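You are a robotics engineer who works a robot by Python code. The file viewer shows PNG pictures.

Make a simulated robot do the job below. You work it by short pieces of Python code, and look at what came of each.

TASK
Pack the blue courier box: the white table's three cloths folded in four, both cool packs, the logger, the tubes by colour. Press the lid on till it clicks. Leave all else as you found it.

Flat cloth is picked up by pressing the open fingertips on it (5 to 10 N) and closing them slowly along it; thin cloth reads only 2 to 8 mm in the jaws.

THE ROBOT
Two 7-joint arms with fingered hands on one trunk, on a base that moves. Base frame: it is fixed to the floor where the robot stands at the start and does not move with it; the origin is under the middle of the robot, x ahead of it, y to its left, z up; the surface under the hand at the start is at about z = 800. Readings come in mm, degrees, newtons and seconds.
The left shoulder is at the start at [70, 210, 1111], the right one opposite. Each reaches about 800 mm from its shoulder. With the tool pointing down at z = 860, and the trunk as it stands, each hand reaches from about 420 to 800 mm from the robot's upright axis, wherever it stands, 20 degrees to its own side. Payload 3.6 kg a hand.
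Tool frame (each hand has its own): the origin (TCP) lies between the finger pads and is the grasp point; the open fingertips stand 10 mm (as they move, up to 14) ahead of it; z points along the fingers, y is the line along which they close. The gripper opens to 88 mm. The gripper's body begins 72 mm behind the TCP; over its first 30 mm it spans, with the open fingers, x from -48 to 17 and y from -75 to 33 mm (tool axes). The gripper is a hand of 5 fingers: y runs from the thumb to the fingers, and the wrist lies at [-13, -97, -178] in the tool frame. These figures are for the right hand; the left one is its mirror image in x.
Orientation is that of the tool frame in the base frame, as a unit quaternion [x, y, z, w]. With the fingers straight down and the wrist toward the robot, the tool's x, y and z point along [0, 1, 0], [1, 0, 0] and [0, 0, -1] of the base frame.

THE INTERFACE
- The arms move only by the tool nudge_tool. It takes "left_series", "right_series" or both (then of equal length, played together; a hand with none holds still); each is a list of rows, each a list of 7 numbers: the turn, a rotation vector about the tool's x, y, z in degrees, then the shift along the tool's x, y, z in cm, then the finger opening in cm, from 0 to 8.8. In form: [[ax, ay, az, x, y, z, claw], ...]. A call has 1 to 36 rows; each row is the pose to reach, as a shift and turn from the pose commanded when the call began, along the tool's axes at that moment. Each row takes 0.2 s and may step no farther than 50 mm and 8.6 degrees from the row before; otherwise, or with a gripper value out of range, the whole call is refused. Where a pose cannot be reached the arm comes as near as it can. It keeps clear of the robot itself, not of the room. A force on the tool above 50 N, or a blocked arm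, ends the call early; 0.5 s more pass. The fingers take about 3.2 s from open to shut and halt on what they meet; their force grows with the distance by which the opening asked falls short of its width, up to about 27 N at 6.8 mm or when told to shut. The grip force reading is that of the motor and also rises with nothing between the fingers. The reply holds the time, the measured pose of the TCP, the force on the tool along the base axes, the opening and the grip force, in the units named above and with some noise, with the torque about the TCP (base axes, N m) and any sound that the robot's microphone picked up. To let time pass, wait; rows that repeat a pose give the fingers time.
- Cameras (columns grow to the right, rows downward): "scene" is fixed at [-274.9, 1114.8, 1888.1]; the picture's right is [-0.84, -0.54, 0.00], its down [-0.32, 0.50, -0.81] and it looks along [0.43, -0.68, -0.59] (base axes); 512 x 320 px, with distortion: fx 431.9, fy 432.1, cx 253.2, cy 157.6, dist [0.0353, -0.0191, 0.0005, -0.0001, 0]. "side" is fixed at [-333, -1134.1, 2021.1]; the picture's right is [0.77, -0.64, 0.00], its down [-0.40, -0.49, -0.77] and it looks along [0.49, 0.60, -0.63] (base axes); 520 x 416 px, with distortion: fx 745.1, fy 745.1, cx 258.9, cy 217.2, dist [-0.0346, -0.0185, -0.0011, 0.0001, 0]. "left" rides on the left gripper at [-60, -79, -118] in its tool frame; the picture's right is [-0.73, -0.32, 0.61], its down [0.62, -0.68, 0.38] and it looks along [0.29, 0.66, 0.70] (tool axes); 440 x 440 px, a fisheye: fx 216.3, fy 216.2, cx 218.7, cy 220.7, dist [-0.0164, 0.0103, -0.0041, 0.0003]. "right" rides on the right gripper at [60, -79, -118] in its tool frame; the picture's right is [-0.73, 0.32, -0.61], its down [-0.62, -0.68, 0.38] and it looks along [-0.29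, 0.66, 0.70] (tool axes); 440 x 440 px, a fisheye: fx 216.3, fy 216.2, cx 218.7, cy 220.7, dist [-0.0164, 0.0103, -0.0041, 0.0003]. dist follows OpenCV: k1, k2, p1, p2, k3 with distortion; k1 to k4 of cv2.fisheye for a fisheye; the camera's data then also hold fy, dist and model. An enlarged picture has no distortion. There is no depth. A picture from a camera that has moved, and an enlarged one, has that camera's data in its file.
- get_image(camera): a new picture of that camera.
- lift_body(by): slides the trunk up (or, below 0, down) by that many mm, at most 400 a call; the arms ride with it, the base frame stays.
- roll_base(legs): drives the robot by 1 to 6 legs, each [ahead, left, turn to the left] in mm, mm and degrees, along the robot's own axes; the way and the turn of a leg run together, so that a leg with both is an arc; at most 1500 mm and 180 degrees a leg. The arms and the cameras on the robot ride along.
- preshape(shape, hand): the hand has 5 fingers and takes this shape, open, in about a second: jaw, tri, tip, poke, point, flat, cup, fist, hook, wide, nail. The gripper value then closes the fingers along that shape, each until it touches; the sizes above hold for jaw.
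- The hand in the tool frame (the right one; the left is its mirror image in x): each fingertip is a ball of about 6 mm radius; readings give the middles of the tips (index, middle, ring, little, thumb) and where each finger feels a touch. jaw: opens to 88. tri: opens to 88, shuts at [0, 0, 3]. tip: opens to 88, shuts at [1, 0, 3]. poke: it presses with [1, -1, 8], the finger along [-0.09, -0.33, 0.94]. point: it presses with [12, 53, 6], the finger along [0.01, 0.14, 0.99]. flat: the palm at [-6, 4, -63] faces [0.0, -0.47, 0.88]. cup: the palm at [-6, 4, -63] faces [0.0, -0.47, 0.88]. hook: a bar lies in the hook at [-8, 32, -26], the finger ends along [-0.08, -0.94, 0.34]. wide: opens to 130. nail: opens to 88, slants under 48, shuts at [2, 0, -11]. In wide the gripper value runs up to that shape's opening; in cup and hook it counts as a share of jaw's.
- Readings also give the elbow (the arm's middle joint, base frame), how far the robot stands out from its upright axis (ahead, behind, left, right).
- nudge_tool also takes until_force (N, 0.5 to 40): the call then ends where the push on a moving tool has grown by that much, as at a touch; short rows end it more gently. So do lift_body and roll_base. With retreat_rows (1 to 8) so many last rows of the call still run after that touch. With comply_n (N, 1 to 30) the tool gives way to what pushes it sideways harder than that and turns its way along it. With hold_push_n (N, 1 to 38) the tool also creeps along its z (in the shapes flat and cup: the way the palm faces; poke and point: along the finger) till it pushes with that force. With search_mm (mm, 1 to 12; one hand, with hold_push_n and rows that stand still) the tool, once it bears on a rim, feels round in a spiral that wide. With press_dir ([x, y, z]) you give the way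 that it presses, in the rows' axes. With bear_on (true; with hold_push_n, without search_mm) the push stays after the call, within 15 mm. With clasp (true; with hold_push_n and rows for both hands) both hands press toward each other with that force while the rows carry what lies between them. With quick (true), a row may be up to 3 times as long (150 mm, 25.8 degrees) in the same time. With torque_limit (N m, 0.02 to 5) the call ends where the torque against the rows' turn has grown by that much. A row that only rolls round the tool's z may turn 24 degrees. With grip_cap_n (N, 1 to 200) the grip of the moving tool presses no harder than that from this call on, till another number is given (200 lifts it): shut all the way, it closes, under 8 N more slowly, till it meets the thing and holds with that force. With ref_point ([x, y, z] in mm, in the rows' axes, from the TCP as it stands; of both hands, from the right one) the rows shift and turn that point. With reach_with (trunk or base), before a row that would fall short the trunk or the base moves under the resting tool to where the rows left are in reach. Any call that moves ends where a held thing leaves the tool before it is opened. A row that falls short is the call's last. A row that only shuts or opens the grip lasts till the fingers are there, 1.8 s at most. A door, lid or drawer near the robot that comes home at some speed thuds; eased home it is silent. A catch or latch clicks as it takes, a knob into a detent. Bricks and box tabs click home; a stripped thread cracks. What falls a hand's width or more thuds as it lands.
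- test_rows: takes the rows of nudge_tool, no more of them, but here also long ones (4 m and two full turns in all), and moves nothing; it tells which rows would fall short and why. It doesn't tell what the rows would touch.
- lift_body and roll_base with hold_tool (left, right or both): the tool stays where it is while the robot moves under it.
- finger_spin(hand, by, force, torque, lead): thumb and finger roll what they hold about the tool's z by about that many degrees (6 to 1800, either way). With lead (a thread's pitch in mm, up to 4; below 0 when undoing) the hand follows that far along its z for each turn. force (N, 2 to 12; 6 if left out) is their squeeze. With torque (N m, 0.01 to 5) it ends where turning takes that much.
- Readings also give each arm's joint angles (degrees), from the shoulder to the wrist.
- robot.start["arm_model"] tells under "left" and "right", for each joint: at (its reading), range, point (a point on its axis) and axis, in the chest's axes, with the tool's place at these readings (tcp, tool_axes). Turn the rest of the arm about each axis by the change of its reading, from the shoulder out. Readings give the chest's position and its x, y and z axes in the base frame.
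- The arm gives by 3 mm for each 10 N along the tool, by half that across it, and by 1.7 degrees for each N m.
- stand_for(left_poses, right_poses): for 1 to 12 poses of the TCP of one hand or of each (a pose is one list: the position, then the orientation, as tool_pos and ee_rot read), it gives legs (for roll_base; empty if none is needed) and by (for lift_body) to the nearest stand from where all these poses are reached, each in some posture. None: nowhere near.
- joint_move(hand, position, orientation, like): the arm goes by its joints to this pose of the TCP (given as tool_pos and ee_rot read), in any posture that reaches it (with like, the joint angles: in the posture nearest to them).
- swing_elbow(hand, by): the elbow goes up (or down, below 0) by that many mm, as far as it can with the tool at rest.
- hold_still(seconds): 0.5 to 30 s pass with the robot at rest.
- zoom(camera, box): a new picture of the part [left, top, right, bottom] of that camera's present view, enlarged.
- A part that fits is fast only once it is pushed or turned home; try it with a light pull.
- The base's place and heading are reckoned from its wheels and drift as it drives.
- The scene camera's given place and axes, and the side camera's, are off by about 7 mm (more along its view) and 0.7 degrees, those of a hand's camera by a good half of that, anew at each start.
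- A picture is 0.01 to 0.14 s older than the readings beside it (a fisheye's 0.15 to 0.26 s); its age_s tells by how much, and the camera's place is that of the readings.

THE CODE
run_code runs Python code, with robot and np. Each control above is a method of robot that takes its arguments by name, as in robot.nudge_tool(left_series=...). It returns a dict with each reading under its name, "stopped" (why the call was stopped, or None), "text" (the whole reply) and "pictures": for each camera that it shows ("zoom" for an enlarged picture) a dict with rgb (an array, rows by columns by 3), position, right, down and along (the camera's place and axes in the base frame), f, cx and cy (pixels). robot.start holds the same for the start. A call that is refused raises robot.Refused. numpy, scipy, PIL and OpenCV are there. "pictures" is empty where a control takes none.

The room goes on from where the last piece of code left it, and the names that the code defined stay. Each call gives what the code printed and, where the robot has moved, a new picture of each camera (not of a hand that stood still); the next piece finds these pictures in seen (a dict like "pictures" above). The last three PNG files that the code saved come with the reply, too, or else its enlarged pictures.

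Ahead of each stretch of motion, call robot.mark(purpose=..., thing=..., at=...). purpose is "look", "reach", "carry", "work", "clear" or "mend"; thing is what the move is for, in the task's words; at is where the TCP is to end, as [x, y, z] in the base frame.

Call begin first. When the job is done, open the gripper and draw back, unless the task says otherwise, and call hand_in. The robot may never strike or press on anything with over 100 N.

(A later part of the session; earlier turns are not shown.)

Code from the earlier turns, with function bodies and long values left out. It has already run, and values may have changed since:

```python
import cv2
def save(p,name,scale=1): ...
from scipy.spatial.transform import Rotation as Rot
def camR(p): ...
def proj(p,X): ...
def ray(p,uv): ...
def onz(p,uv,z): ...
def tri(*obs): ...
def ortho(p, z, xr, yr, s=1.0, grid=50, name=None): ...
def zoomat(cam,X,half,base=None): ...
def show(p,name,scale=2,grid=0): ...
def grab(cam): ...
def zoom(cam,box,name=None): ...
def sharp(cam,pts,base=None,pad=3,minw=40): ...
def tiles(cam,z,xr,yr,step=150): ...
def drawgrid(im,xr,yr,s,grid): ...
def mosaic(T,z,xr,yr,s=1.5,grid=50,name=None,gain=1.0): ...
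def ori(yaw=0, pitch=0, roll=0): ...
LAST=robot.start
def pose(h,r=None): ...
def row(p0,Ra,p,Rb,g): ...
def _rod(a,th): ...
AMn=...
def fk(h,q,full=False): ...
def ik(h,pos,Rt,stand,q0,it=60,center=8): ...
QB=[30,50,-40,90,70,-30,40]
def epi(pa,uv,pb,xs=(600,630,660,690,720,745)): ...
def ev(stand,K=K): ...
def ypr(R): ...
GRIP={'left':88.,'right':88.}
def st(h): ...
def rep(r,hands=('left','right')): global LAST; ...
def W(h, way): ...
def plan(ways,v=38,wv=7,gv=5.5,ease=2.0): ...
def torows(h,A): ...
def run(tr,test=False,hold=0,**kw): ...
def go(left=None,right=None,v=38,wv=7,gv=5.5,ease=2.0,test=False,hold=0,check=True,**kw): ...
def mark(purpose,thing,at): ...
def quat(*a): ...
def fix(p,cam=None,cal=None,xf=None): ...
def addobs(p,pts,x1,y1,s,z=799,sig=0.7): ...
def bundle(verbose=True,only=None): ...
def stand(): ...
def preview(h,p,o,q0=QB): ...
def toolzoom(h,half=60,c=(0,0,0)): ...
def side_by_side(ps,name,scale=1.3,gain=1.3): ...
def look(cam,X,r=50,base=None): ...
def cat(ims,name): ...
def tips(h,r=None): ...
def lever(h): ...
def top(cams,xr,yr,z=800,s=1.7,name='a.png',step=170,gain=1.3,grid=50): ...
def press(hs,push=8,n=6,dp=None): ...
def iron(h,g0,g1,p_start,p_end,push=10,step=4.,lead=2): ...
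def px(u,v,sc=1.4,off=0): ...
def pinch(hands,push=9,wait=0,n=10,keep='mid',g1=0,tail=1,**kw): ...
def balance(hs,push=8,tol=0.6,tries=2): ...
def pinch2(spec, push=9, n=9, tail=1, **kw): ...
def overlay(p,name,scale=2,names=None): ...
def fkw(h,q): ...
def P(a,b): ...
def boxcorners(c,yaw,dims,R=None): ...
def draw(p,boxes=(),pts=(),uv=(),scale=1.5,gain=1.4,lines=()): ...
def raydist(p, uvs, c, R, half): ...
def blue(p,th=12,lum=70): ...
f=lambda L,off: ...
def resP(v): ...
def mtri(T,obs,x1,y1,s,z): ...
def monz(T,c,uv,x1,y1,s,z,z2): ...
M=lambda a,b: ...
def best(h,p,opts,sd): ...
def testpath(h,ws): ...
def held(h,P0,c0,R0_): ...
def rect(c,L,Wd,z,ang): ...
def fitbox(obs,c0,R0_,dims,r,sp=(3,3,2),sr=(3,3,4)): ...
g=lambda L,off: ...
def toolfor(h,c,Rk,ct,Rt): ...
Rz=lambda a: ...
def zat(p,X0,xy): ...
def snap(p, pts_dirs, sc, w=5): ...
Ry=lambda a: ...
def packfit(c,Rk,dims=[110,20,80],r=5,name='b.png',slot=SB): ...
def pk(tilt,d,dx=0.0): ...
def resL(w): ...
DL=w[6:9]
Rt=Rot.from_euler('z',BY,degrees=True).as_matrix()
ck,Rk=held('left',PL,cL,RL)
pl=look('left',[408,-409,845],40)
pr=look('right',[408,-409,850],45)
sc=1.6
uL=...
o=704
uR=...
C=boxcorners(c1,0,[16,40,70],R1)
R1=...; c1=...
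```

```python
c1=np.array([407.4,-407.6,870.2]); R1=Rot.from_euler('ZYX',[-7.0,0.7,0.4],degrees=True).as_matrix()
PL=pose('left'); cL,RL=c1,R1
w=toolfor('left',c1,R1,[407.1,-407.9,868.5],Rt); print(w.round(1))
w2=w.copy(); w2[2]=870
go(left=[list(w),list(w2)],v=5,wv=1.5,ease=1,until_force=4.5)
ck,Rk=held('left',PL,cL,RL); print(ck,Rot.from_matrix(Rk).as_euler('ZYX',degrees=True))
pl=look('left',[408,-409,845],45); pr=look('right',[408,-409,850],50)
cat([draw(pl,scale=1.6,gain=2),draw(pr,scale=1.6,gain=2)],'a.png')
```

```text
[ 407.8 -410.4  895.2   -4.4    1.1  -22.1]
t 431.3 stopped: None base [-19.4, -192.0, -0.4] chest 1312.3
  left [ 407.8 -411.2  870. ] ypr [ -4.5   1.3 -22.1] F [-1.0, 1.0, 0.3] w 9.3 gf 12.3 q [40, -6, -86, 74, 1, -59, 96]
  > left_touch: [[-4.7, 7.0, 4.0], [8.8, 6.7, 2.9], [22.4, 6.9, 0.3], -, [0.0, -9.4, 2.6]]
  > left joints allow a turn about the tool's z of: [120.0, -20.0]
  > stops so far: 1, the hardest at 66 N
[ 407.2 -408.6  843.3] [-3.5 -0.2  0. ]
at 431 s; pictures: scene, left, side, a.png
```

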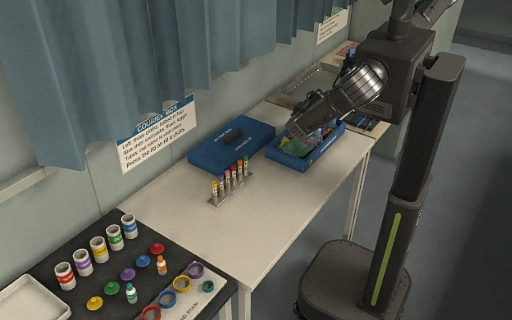

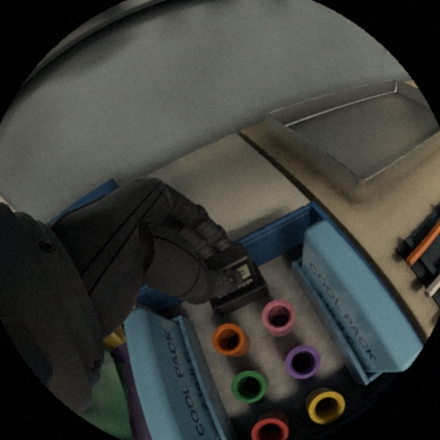

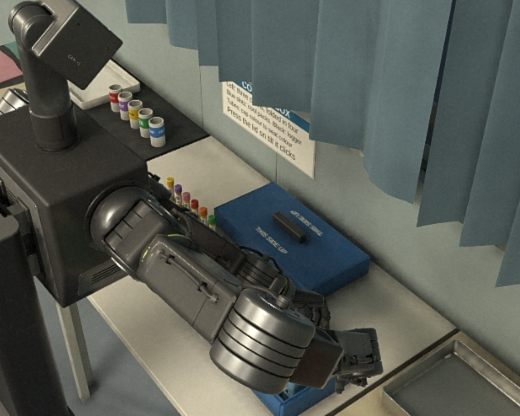

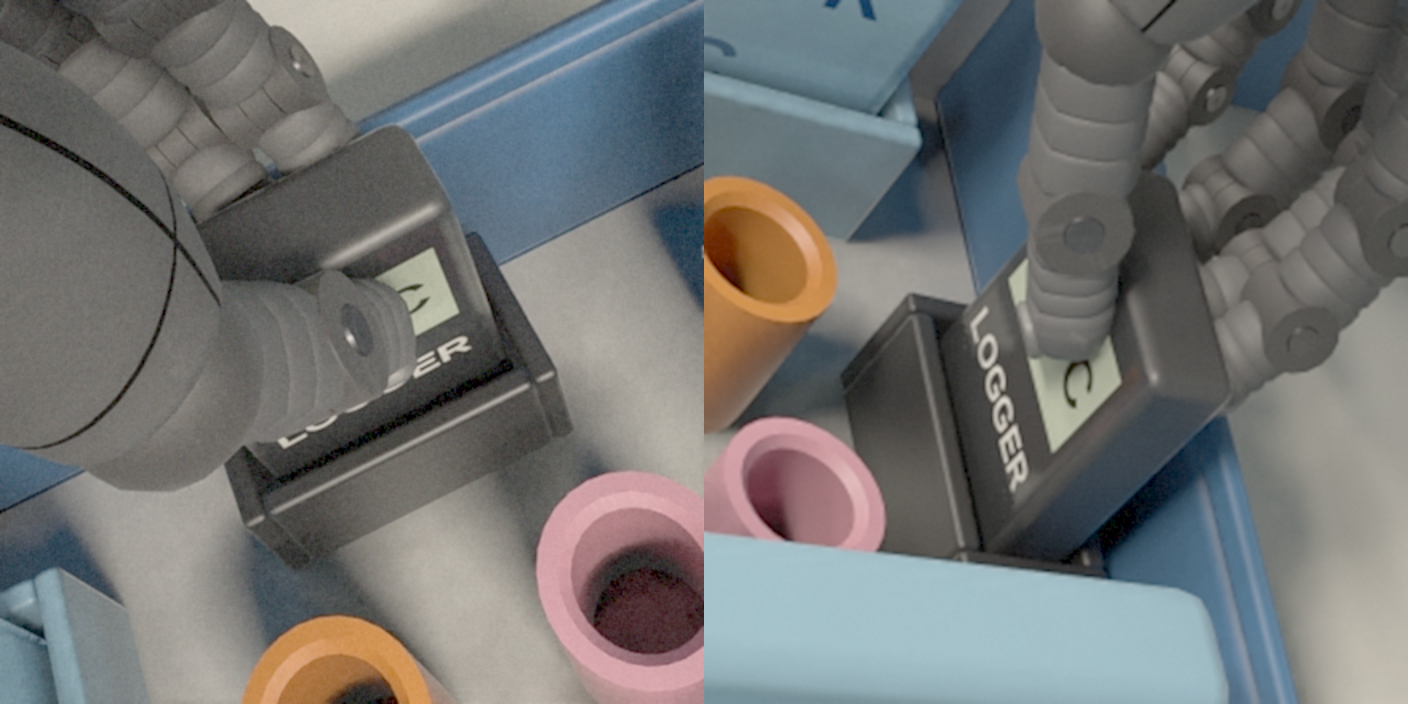

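```python
p0,Ra=pose('left')
for n,a,b in (('idxDIP',(297,62),(1302,337)),('thumbIP',(355,328),(1083,230))):
    X,e=tri((pl,px(*a,1.6)),(pr,px(*b,1.6,704))); print(n,X,e,((X-p0)@Ra).round(1))
print(LAST['left_fingertips'])
SEAT={'O':(366.4,-384.7),'P':(363.8,-426.6),'G':(325.4,-382.3),'V':(322.8,-424.2),'R':(284.3,-379.8),'Y':(281.7,-421.6)}
TUBE={'Y':(461.8,192.8),'V':(459.9,154.6),'P':(458.1,116.6),'R':(456.0,78.7),'O':(454.2,40.8),'G':(452.2,2.7)}
print(robot.start['arm_model']['left'].keys() if isinstance(robot.start['arm_model']['left'],dict) else robot.start['arm_model']['left'])
```

```text
idxDIP [ 426.4 -421.   881.5] [0.1, 0.1] [-11.9  19.6  -7.1]
thumbIP [ 387.4 -411.5  884.9] [0.1, 0.1] [ -7.5 -20.  -13.5]
[[-4.6, 11.9, 4.5], [9.0, 11.0, 2.9], [22.9, 9.7, -0.3], [34.9, 7.2, -10.4], [0.5, -13.3, 3.1]]
dict_keys(['at', 'range', 'point', 'axis', 'slides', 'tcp', 'tool_axes'])
at 431 s; pictures: none, as the robot has not moved
```

```python
sd=stand(); print(sd, AMn['left']['rg'].tolist())
q0=LAST['left_joint angles']
for yaw in (-3,-20,-35,-48,-65,-90):
    out=[]
    for nm,P in [('tY',TUBE['Y']),('tG',TUBE['G'])]+[(k,SEAT[k]) for k in 'YPRO']:
        s=''
        for z in (889,985):
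            q,e,m,el=ik('left',[P[0],P[1],z],ori(yaw,0,0),sd,QB)
            s+=f'{m:.0f}'+('!' if e>2 else '')+'/'
        out.append(nm+':'+s)
    print(yaw,out,np.round(q).astype(int).tolist())
```

```text
(-19.4, -192.0, -0.4, 1312.3) [[-66.0, 170.0], [-23.0, 147.0], [-147.0, 147.0], [2.0, 144.0], [-164.0, 164.0], [-81.0, 81.0], [-172.0, 172.0]]
-3 ['tY:47/35/', 'tG:21/13/', 'Y:0!/0!/', 'P:0!/0!/', 'R:0/0!/', 'O:2/0!/'] [4, -23, -53, 95, -38, -81, 43]
-20 ['tY:53/41/', 'tG:33/24/', 'Y:3/0!/', 'P:6/3/', 'R:7/0!/', 'O:3/9/'] [88, -14, -116, 94, 46, -70, 106]
-35 ['tY:47/40/', 'tG:39/27/', 'Y:5/4/', 'P:12/10/', 'R:5/9/', 'O:12/14/'] [79, -6, -108, 97, 38, -67, 85]
-48 ['tY:37/32/', 'tG:43/31/', 'Y:12/11/', 'P:14/15/', 'R:10/13/', 'O:21/18/'] [70, -1, -100, 97, 37, -63, 63]
-65 ['tY:24/20/', 'tG:38/31/', 'Y:19/17/', 'P:16/18/', 'R:21/19/', 'O:24/25/'] [68, 2, -95, 95, 46, -55, 38]
-90 ['tY:10/8/', 'tG:25/22/', 'Y:19/19/', 'P:15/18/', 'R:27/27/', 'O:23/25/'] [68, 2, -93, 88, 71, -48, -4]
at 431 s; pictures: none, as the robot has not moved
```

```python
def gog(h,g0,ways,v=38,wv=7,ease=2.0,test=False,**kw):
    # first only change the grip, then move on in the same call
    old=GRIP[h]; GRIP[h]=g0; s0=st(h)
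    tr=plan({h:ways},v,wv,5.5,ease); tr={h:np.r_[[s0],tr[h]]}
    r=robot.test_rows(**{h+'_series':torows(h,tr[h])})
    if 'fall short' in r['text'] or test:
        GRIP[h]=old; print(len(tr[h]),r['text'][:600])
        if test: return
        raise RuntimeError('short')
    return run(tr,**kw)
PY=-30
def pickxy(k,yaw=PY):
    R=ori(yaw,0,0); return np.array(TUBE[k])-2.0*R[:2,0]-0.5*R[:2,1]
P=pickxy('Y'); print(P)
ways=[[407.8,-411,893],[410,-375,932,-10,0,-18,26],[428,-100,945,-20,0,-7,34],[455,160,930,PY,0,0],[P[0],P[1],910],[P[0],P[1],890]]
mark('reach','yellow tube',[P[0],P[1],890])
gog('left',22,ways)
pl=look('left',[TUBE['Y'][0],TUBE['Y'][1],875],45); ps=look('scene',[TUBE['Y'][0],TUBE['Y'][1],865],70); pr=look('right',[408,-409,850],60)
def circ(c,r,z): return [[c[0]+r*np.cos(a),c[1]+r*np.sin(a),z] for a in np.linspace(0,2*np.pi,25)]
LL=[circ(TUBE[k],9,894) for k in 'YVP']
cat([draw(pl,scale=1.4,gain=1.5,lines=LL),draw(ps,scale=1.2,gain=1.5,lines=LL),draw(pr,scale=.8,gain=2)],'a.png')
```

```text
[460.4 191.3]
t 437.7 stopped: None base [-19.4, -192.0, -0.4] chest 1312.8
  left [459.8 191.8 890.3] ypr [-29.9  -0.1   0.1] F [-0.5, 0.4, 0.2] w 31.5 gf 0.0 q [61, 72, -100, 88, 102, -17, -28]
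  > left joints allow a turn about the tool's z of: [0.0, 0.0]
  > stops so far: 1, the hardest at 66 N
at 438 s; pictures: scene, left, side, a.png
```

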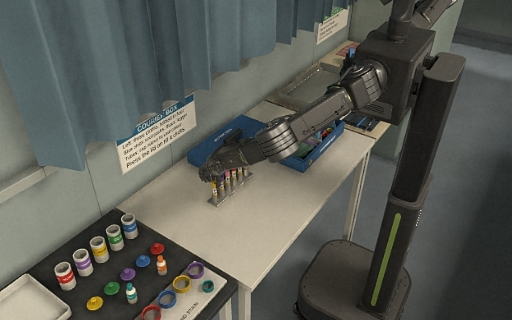

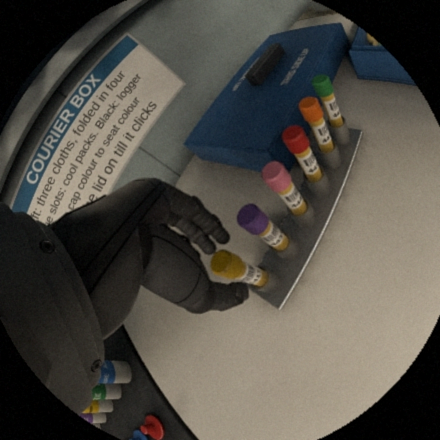

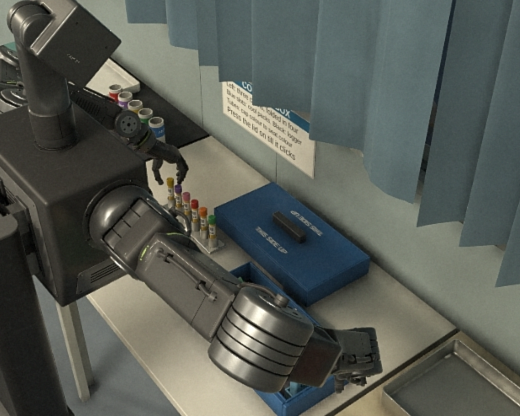

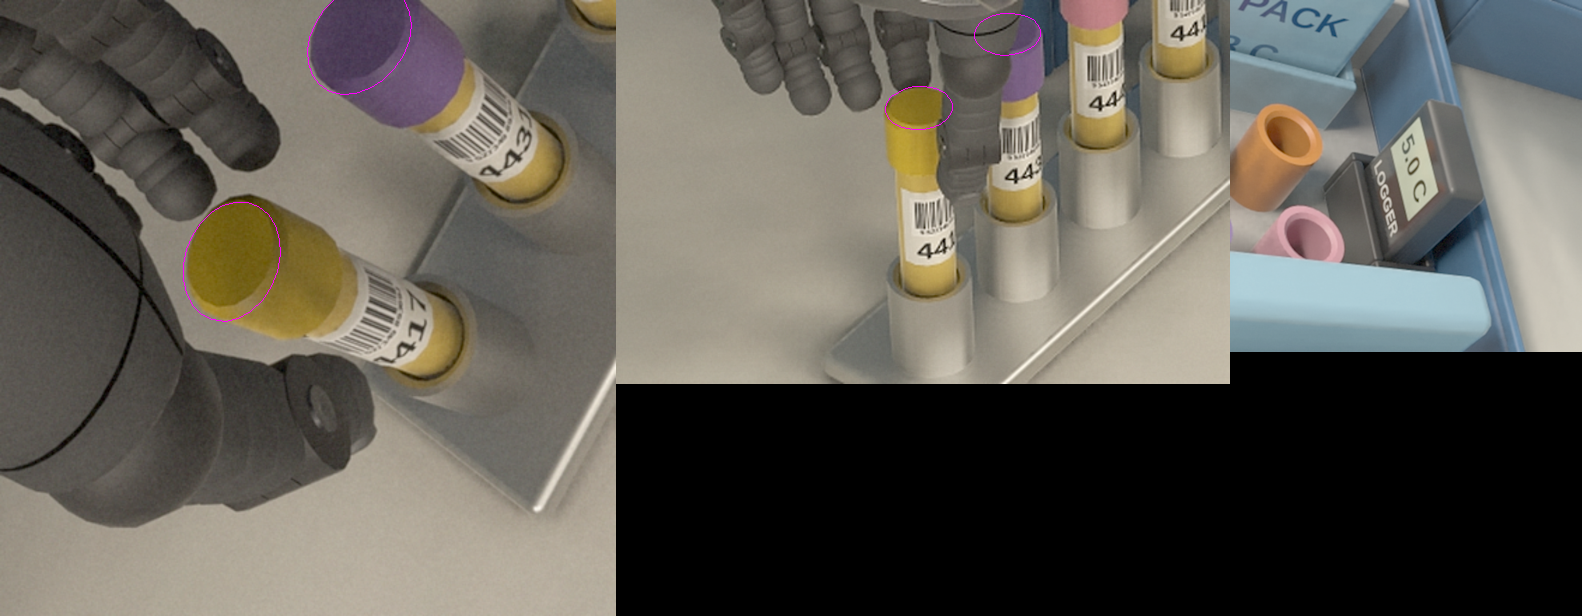

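```python
X,e=tri((pl,px(231,252,1.4)),(ps,px(917,106,1.2,616))); p0,Ra=pose('left'); print(X,e,((X-p0)@Ra).round(1), LAST['left_fingertips'])
mark('reach','yellow tube',p0)
def grip(h,g,**kw):
    s=st(h); s[6]=g; return run({h:np.array([s])},**kw)
grip('left',4,grip_cap_n=10)
print(LAST['left_fingertips'])
pl=look('left',[TUBE['Y'][0],TUBE['Y'][1],875],45); ps=look('scene',[TUBE['Y'][0],TUBE['Y'][1],865],70)
cat([draw(pl,scale=1.4,gain=1.5,lines=LL),draw(ps,scale=1.2,gain=1.5,lines=LL)],'a.png')
```

```text
[463.2 191.8 893.3] [0.1, 0.1] [ 1.7  2.9 -3. ] [[-5.5, 21.9, 3.8], [8.6, 23.2, 3.6], [22.6, 23.2, 0.1], [36.4, 25.1, -10.0], [0.4, -23.0, 2.9]]
t 439.2 stopped: None base [-19.4, -192.0, -0.4] chest 1312.8
  left [459.8 191.5 890.1] ypr [-29.9  -0.1   0.1] F [-0.5, 0.4, 0.0] w 11.6 gf 7.3 q [61, 72, -100, 88, 102, -17, -28]
  > left_mean force: [-0.62, 0.47, 0.28]
  > left_touch: [[-3.5, 8.1, 3.8], [7.0, 8.8, 3.2], -, -, [0.8, -8.3, 1.7]]
  > right_mean force: [0.04, 0.28, -0.93]
  > left joints allow a turn about the tool's z of: [0.0, 0.0]
  > stops so far: 1, the hardest at 66 N
[[-5.8, 10.3, 4.4], [11.2, 13.0, 3.1], [22.8, 5.4, 0.1], [36.4, 6.7, -9.9], [0.7, -11.8, 1.9]]
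at 439 s; pictures: scene, left, side, a.png
```

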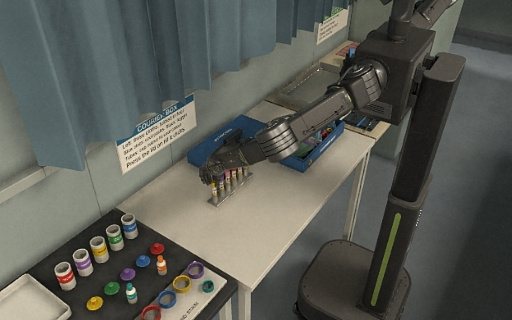

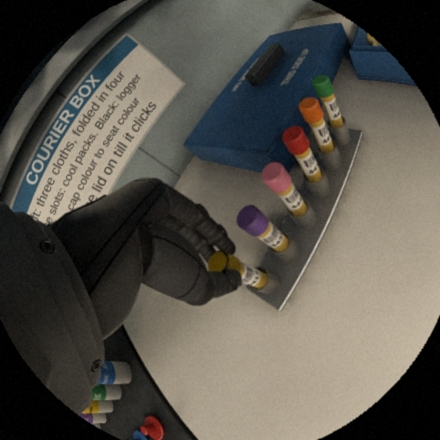

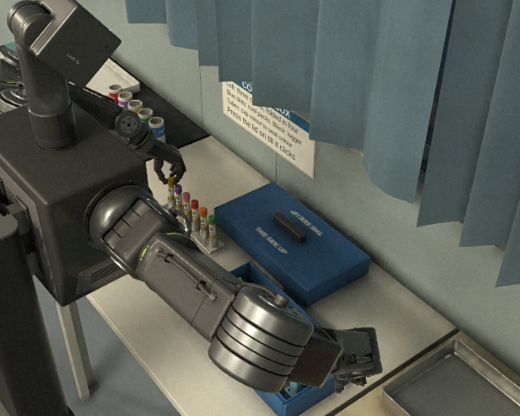

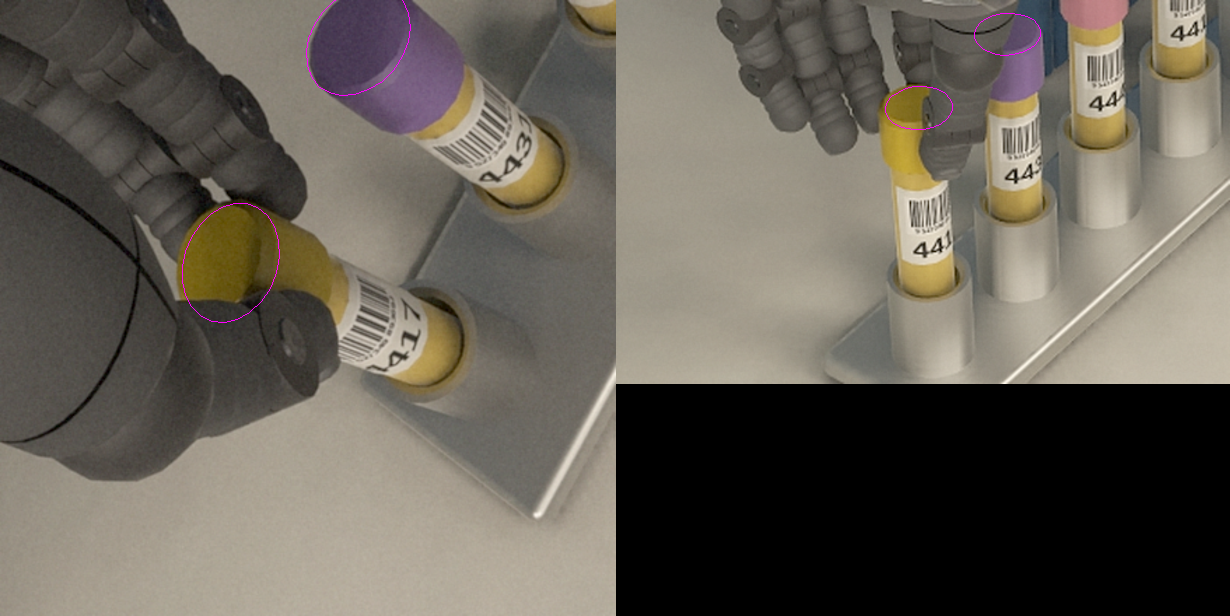

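```python
s=st('left'); P0=pose('left')
mark('carry','yellow tube',[SEAT['Y'][0],SEAT['Y'][1],892])
go(left=[[s[0],s[1],935]],v=14,until_force=8)
print(LAST['left_fingertips'])
p0,Ra=pose('left'); c=p0+[1.5,1,-40]
pl=look('left',c+[0,0,10],48); ps=look('scene',c,80)
top_=p0+Ra@[2.5,1.5,-4]; ax=[top_,top_+[0,0,-90]]
cat([draw(pl,scale=1.4,gain=1.5,lines=[ax]),draw(ps,scale=1.6,gain=1.5,lines=[ax])],'a.png')
```

```text
t 441.7 stopped: None base [-19.4, -192.0, -0.4] chest 1312.8
  left [459.2 191.3 935.2] ypr [-29.9  -0.1   0.1] F [-0.4, 0.3, 0.1] w 9.7 gf 10.2 q [66, 77, -99, 95, 95, -22, -20]
  > left_touch: [[-2.0, 7.3, 4.3], [8.2, 8.7, 3.2], -, -, [1.0, -7.8, 1.7]]
  > left joints allow a turn about the tool's z of: [0.0, 0.0]
  > stops so far: 1, the hardest at 66 N
[[-4.6, 10.5, 3.7], [8.9, 11.7, 2.6], [22.8, 5.4, 0.1], [35.1, 6.6, -10.1], [0.7, -11.8, 1.9]]
at 442 s; pictures: scene, left, side, a.png
```

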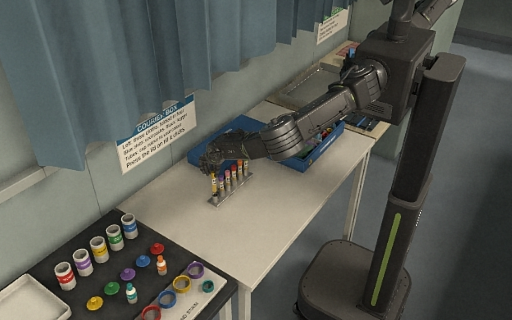

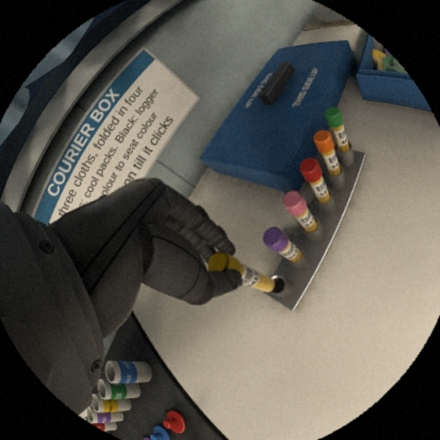

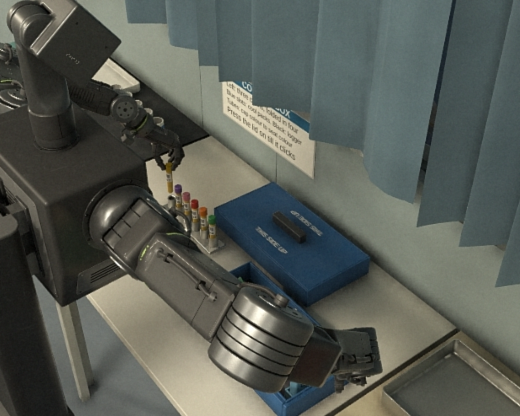

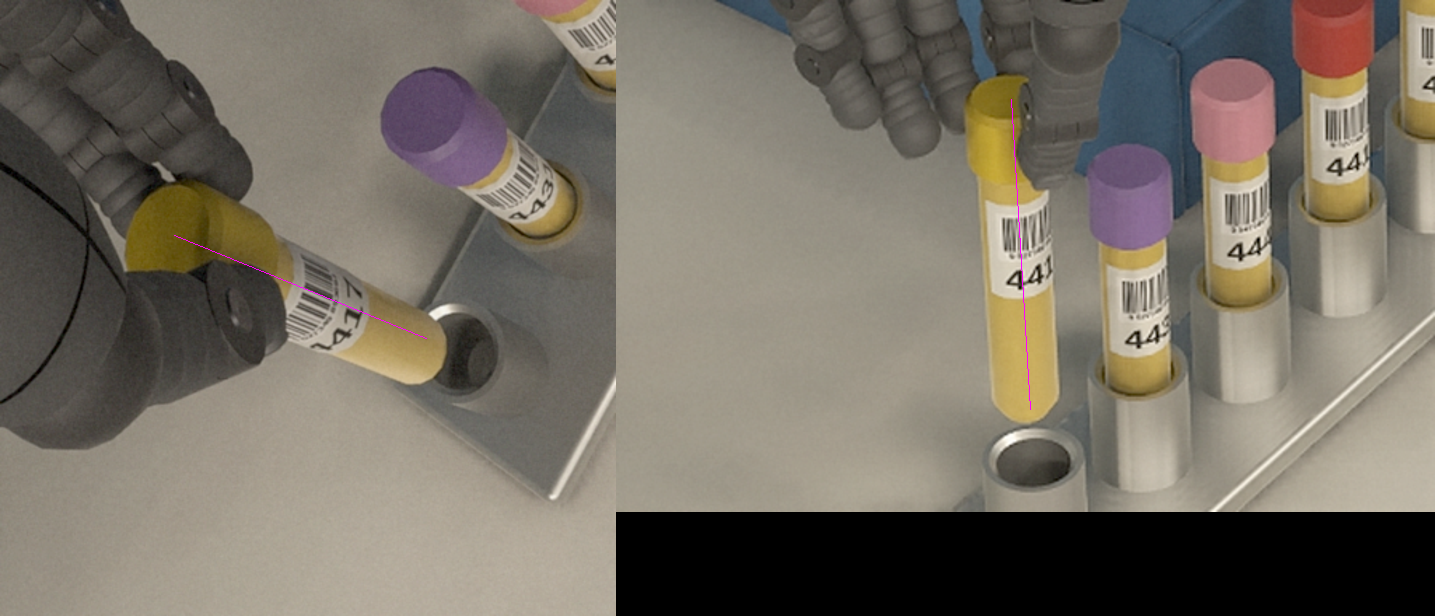

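```python
QY=-52
def seatxy(k,off=(2.5,0.5),yaw=QY):
    R=ori(yaw,0,0); return np.array(SEAT[k])-off[0]*R[:2,0]-off[1]*R[:2,1]
Q=seatxy('Y')
ways=[[440,188,962],[400,100,990,-34],[320,-200,995,-45],[Q[0]+4,Q[1]+42,988,QY],[Q[0],Q[1]+3,962],[Q[0],Q[1],930]]
go(left=ways)
print(LAST['left_fingertips'])
def seatview(k,z=850,r=45):
    global pl,pr
    p0,Ra=pose('left'); S=SEAT[k]
    pl=look('left',[S[0],S[1],z+25],r); pr=look('right',[S[0],S[1],z+25],r+20)
    t=p0+Ra@[2.5,.5,-4]; ax=[t,t+90*Ra[:,2]]
    LL=[ax,circ(S,12.5,837.6)]
    cat([draw(pl,scale=1.6,gain=1.6,lines=LL),draw(pr,scale=1.6,gain=1.6,lines=LL)],'a.png')
seatview('Y')
```

```text
t 447.1 stopped: None base [-19.4, -192.0, -0.4] chest 1312.4
  left [ 279.3 -422.7  930.7] ypr [-52.1  -0.1   0.1] F [0.0, 0.1, 0.6] w 8.7 gf 9.7 q [48, -7, -95, 96, 18, -72, 55]
  > left_touch: [[-2.3, 7.6, 4.1], [7.9, 9.4, 3.3], -, -, [1.1, -9.4, 3.1]]
  > left joints allow a turn about the tool's z of: [100.0, -10.0]
  > stops so far: 1, the hardest at 66 N
[[-4.6, 10.5, 3.7], [8.9, 11.7, 2.6], [22.8, 5.4, 0.1], [35.1, 6.6, -10.1], [0.7, -13.9, 2.2]]
at 447 s; pictures: scene, left, side, a.png
```

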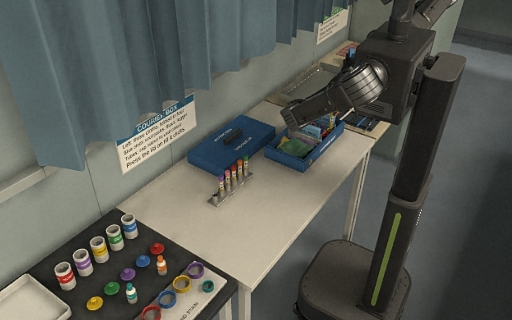

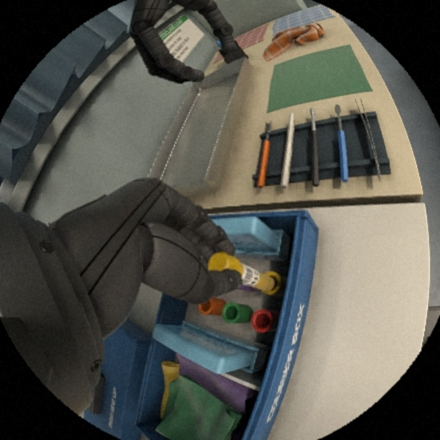

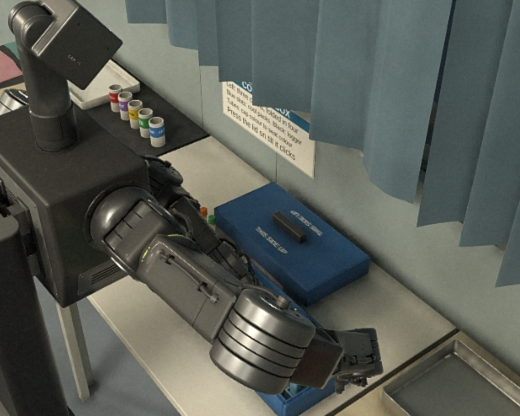

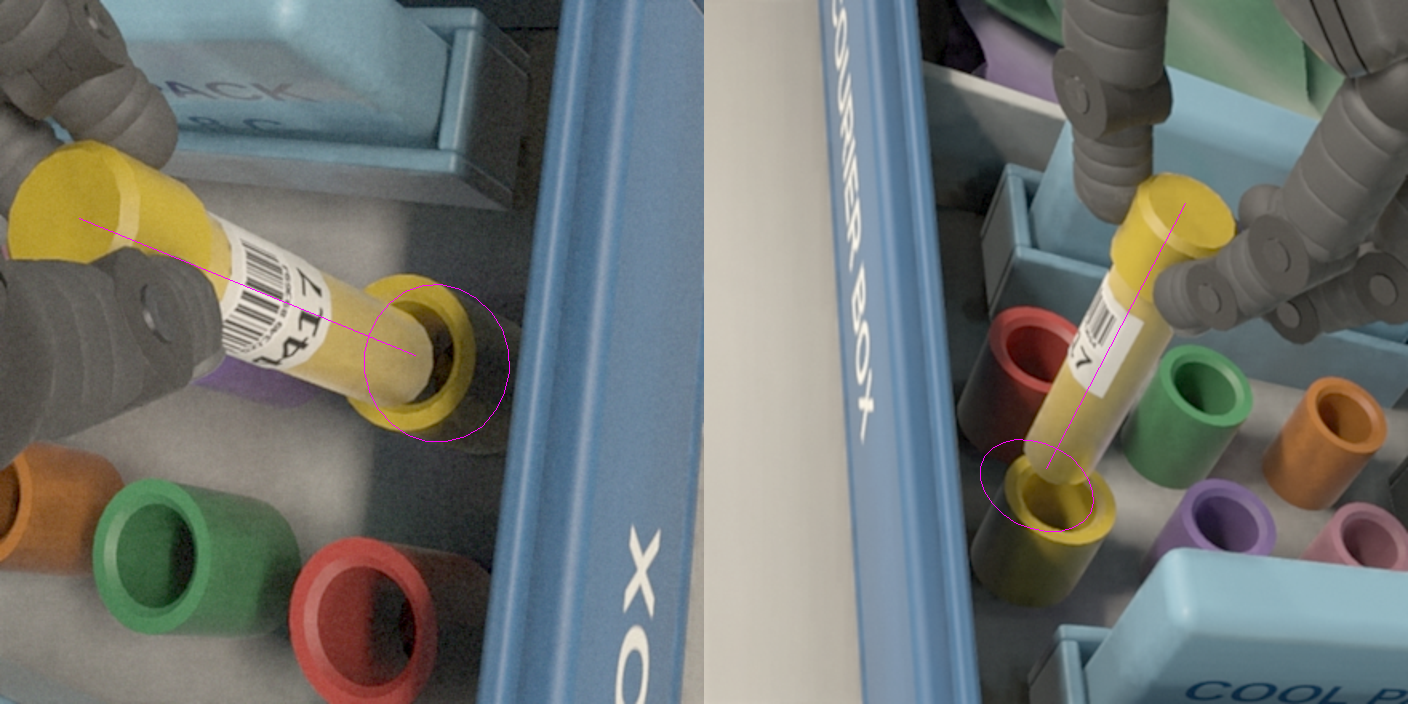

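```python
def samp(a,uv):
    uv=np.asarray(uv,np.float32); sh=uv.shape[:-1]; u=uv.reshape(-1,2)
    from scipy.ndimage import map_coordinates
    return np.stack([map_coordinates(a[...,c],[u[:,1],u[:,0]],order=1,mode='nearest') for c in range(3)],-1).reshape(sh+(3,))
def prep(p): return cv2.GaussianBlur((255*(p['rgb']/255.)**.6).astype(np.float32),(0,0),0.9)
def fitseat(p,S,rng=8,r=12.4):
    a=prep(p); an=np.linspace(0,2*np.pi,72,endpoint=False); U=np.c_[np.cos(an),np.sin(an)]
    def sc(D):
        C=(np.array(S)+D)[:,None]
        f=lambda rr:samp(a,proj(p,np.concatenate([C+rr*U,np.full((len(D),72,1),837.3)],-1).reshape(-1,3))).reshape(len(D),72,3)
        return np.minimum(np.linalg.norm(f(r+.4)-f(r-.4),axis=2),45).mean(1)
    b=np.zeros(2)
    for R_,stp in ((rng,.5),(.6,.1)):
        g=np.arange(-R_,R_+.01,stp); D=b+np.array(np.meshgrid(g,g)).reshape(2,-1).T; s=sc(D); b=D[s.argmax()]
    return np.array(S)+b,s.max()
def fittube(p,t,u,r=7.5,rng=6,span=(24,80)):
    # t: cap top centre, u: unit axis down; returns the plane (n, o) of the axis and its two points
    a=prep(p); o=p['position']; n=np.cross(u,t+50*u-o); n/=np.linalg.norm(n)
    ss=np.linspace(*span,40); offs=np.arange(-rng-4,rng+4.01,.1)
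    def prof(rr): return samp(a,proj(p,(t+ss[:,None,None]*u+(offs+rr)[None,:,None]*n).reshape(-1,3))).reshape(len(ss),len(offs),3)
    G=sum(np.minimum(np.linalg.norm(prof(sg*r+.35)-prof(sg*r-.35),axis=2),40) for sg in(-1,1))
    best_=(-1,0,0)
    for a0 in np.arange(-4,4.01,.1):
        for a1 in np.arange(-rng,rng+.01,.1):
            j=np.clip(np.round((a0+(a1-a0)*ss/90-offs[0])/.1).astype(int),0,len(offs)-1); s=G[np.arange(len(ss)),j].mean()
            if s>best_[0]: best_=(s,a0,a1)
    s,a0,a1=best_; A=t+a0*n; B=t+90*u+a1*n
    n2=np.cross(B-A,A-o); n2/=np.linalg.norm(n2)
    return n2,o,A,B,s,n
def measure(k,rt=7.5,rng=4,name='a.png',zb=None):
    global pl,pr
    p0,Ra=pose('left'); S=SEAT[k]; t=p0+Ra@[2.5,.5,-4]; u=Ra[:,2]
    pl=look('left',[S[0],S[1],872],42); pr=look('right',[S[0],S[1],872],60)
    A_=[];b_=[];ims=[];ns=[];Sc=[]
    for p in (pl,pr):
        c,s=fitseat(p,S,rng); n,o,A,B,s2,nn=fittube(p,t,u,rt); Sc.append(c)
        A_.append(n[:2]); b_.append(n@(o-np.r_[c,837.6])); ns.append(n)
        print(p['cam'],'seat',c.round(1),round(s),'tube',round(s2),((A-t)@nn).round(1),((B-t-90*u)@nn).round(1))
        ims.append(draw(p,scale=1.6,gain=1.6,lines=[circ(c,12.4,837.3),[A+rt*nn,B+rt*nn],[A-rt*nn,B-rt*nn]]))
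    d=np.linalg.solve(A_,b_); ax=np.cross(*ns); ax*=-np.sign(ax[2])/np.linalg.norm(ax)
    print('tube axis at rim minus seat',d.round(1),'axis tilt deg (bottom toward x,y)',np.degrees(ax[:2]).round(1))
    cat(ims,name); return d,ax,Sc
TT=top(('left','right'),(250,450),(-480,-340),z=837.3,s=4,step=100,gain=1.6,grid=20,name='b.png')
d,ax,Sc=measure('Y',rng=8)
```

```text
left seat [ 287.5 -422.8] 35 tube 65 -0.4 -2.2
right seat [ 286.4 -423.8] 35 tube 66 1.1 1.0
tube axis at rim minus seat [-3.2  3.2] axis tilt deg (bottom toward x,y) [0.6 1.2]
at 447 s; pictures: b.png, a.png
```

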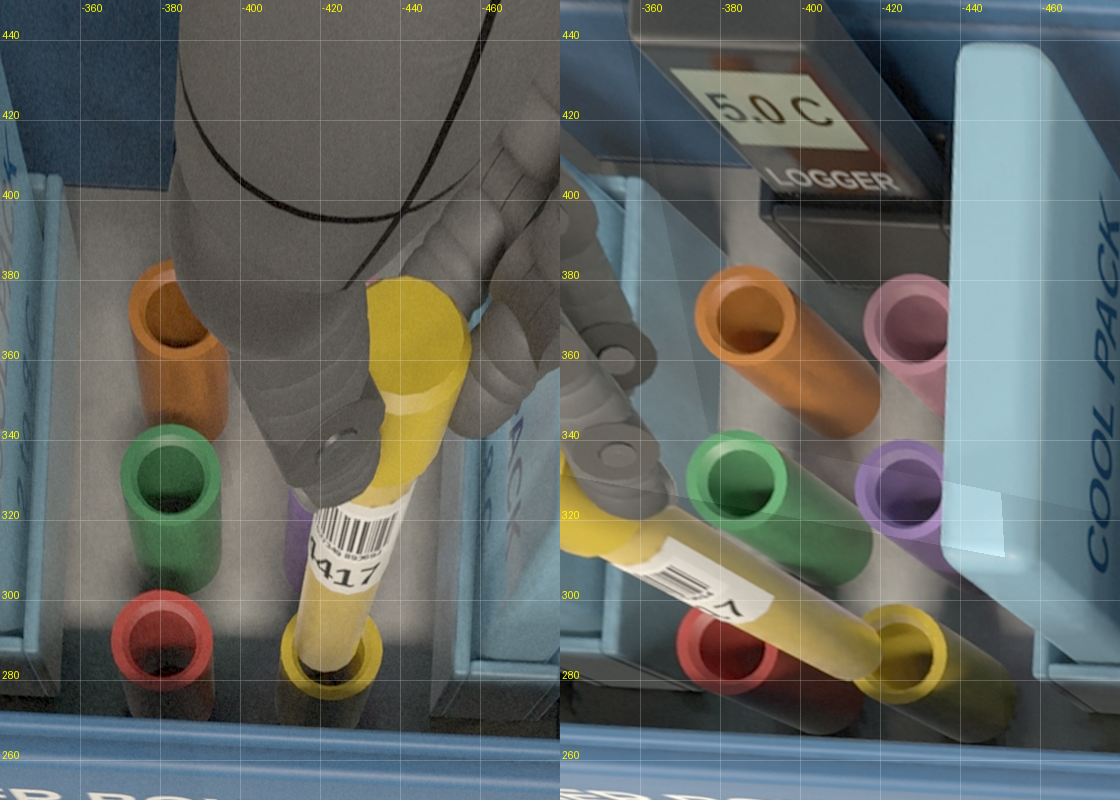

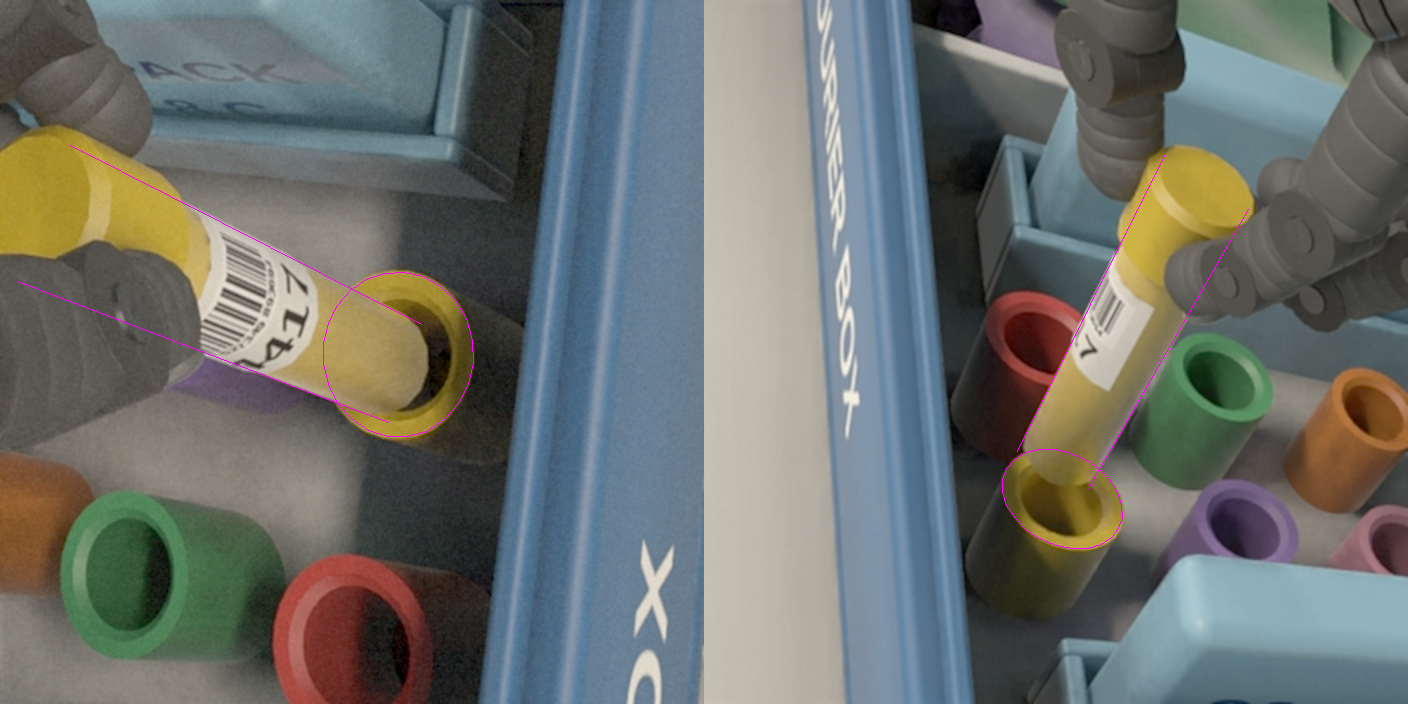

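```python
prb=look('right',[330,-400,837],90)
for k in 'OGRV':
    c,s=fitseat(prb,np.array(SEAT[k])+[4,-1],4); print(k,c.round(1),round(s),(c-SEAT[k]).round(1))
def insert(k,d,ax,zend=889,uf=4.0,test=False):
    p0,Ra=pose('left'); c=np.r_[np.array(SEAT[k])+d,837.6]
    v=np.cross(ax,[0,0,-1.]); D=Rot.from_rotvec(v).as_matrix()
    pn=np.r_[SEAT[k],837.6]+D@(p0-c); w=np.r_[pn,ypr(D@Ra)]
    w1=w.copy(); w1[2]=min(p0[2]-3,926); w2=w.copy(); w2[2]=zend
    print(w1.round(1))
    return go(left=[list(w1),list(w2)],v=5,wv=1.5,ease=1,until_force=uf,test=test)
SEAT['Y']=(287.0,-423.3)
insert('Y',d,ax)
seatview('Y')
```

```text
O [ 371.  -386.1] 27 [ 4.6 -1.4]
G [ 329.9 -384. ] 21 [ 4.5 -1.7]
R [ 288.6 -381.5] 27 [ 4.3 -1.7]
V [ 327.6 -425.7] 20 [ 4.8 -1.5]
[ 283.4 -424.   926.   -52.1    0.5   -1. ]
t 449.6 stopped: None base [-19.4, -192.0, -0.4] chest 1312.3
  left [ 283.1 -423.2  889.7] ypr [-52.1   0.8  -1. ] F [-0.7, 0.4, 1.4] w 8.7 gf 9.9 q [38, -5, -92, 90, 12, -65, 49]
  > left_touch: [[-1.3, 7.6, 3.2], [8.9, 10.0, 3.1], -, -, [1.0, -8.6, 3.5]]
  > left joints allow a turn about the tool's z of: [90.0, -20.0]
  > stops so far: 1, the hardest at 66 N
at 450 s; pictures: scene, left, side, a.png
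```

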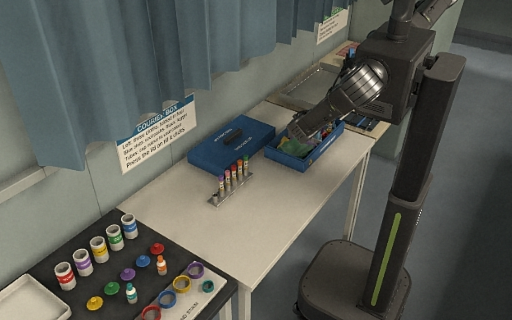

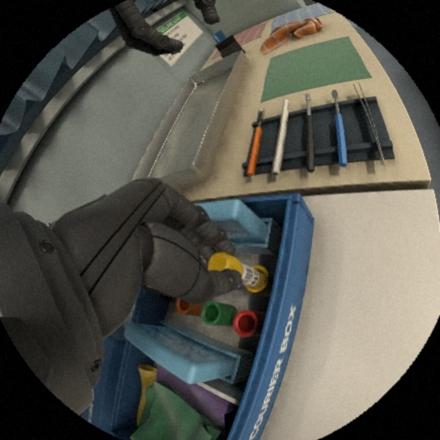

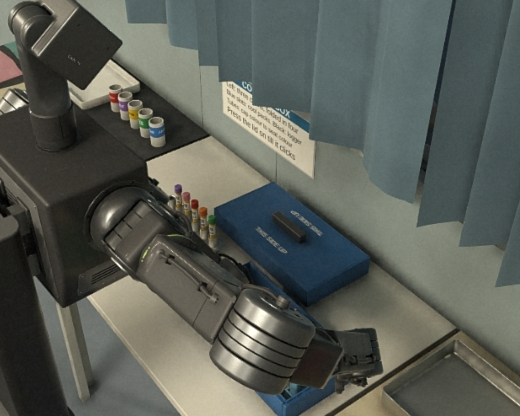

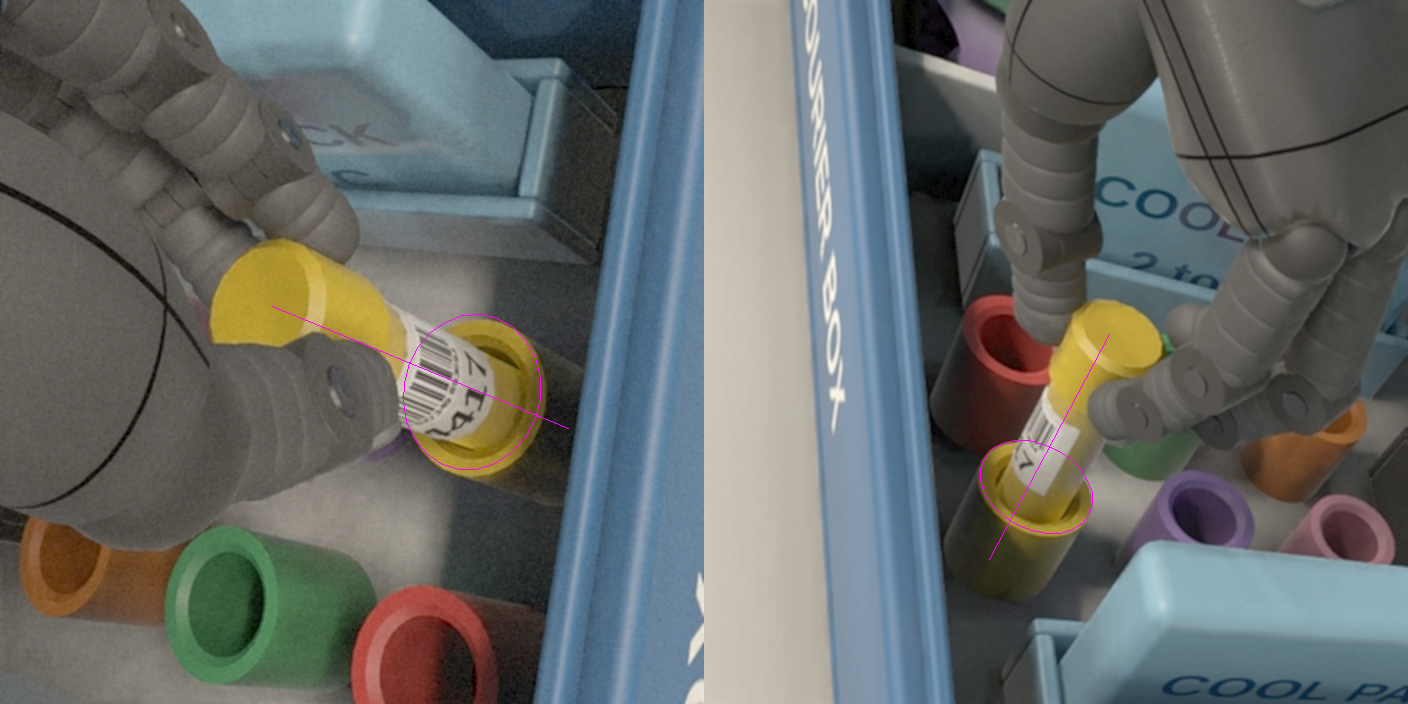

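```python
SEAT.update(O=(370.8,-385.6),G=(329.7,-383.4),R=(288.6,-381.0),V=(327.4,-425.2),P=(368.4,-427.5),Y=(286.4,-423.0))
TOFF=np.array([0.8,0.0])
def pickxy(k,yaw=PY):
    R=ori(yaw,0,0); return np.array(TUBE[k])+TOFF-2.5*R[:2,0]-0.5*R[:2,1]
NAME=dict(Y='yellow',V='violet',P='pink',R='red',G='green',O='orange')
def topick(k):
    global pl,ps
    s=st('left'); P=pickxy(k)
    ways=[[s[0],s[1],912],[s[0]+8,s[1]+35,938,-50,0,0,28],[(s[0]+P[0])/2,(s[1]+P[1])/2,948,-40,0,0,34],[P[0]-8,P[1]-28,932,PY,0,0],[P[0],P[1],910],[P[0],P[1],889.5]]
    mark('reach',NAME[k]+' tube',[P[0],P[1],889.5])
    gog('left',24,ways)
    pickview(k)
def pickview(k):
    global pl,ps
    pl=look('left',[TUBE[k][0],TUBE[k][1],878],42); ps=look('scene',[TUBE[k][0],TUBE[k][1],865],70); pr=look('right',[330,-400,865],90)
    p0,Ra=pose('left'); c=p0+Ra@[2.5,.5,0]
    LL=[circ(c,8,893.5)]
    cat([draw(pl,scale=1.2,gain=1.5,lines=LL),draw(ps,scale=1.1,gain=1.5,lines=LL),draw(pr,scale=1.1,gain=1.6,lines=[circ(SEAT[j],8,894) for j in SEAT])],'a.png')
topick('V')
```

```text
t 456.1 stopped: None base [-19.4, -192.0, -0.4] chest 1313.3
  left [458.7 152.5 888.3] ypr [-29.8  -0.1  -0.2] F [0.3, 0.1, 0.4] w 32.9 gf 0.1 q [48, 71, -83, 93, 77, -21, -6]
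  > left joints allow a turn about the tool's z of: [0.0, 0.0]
  > stops so far: 1, the hardest at 66 N
at 456 s; pictures: scene, left, side, a.png
```

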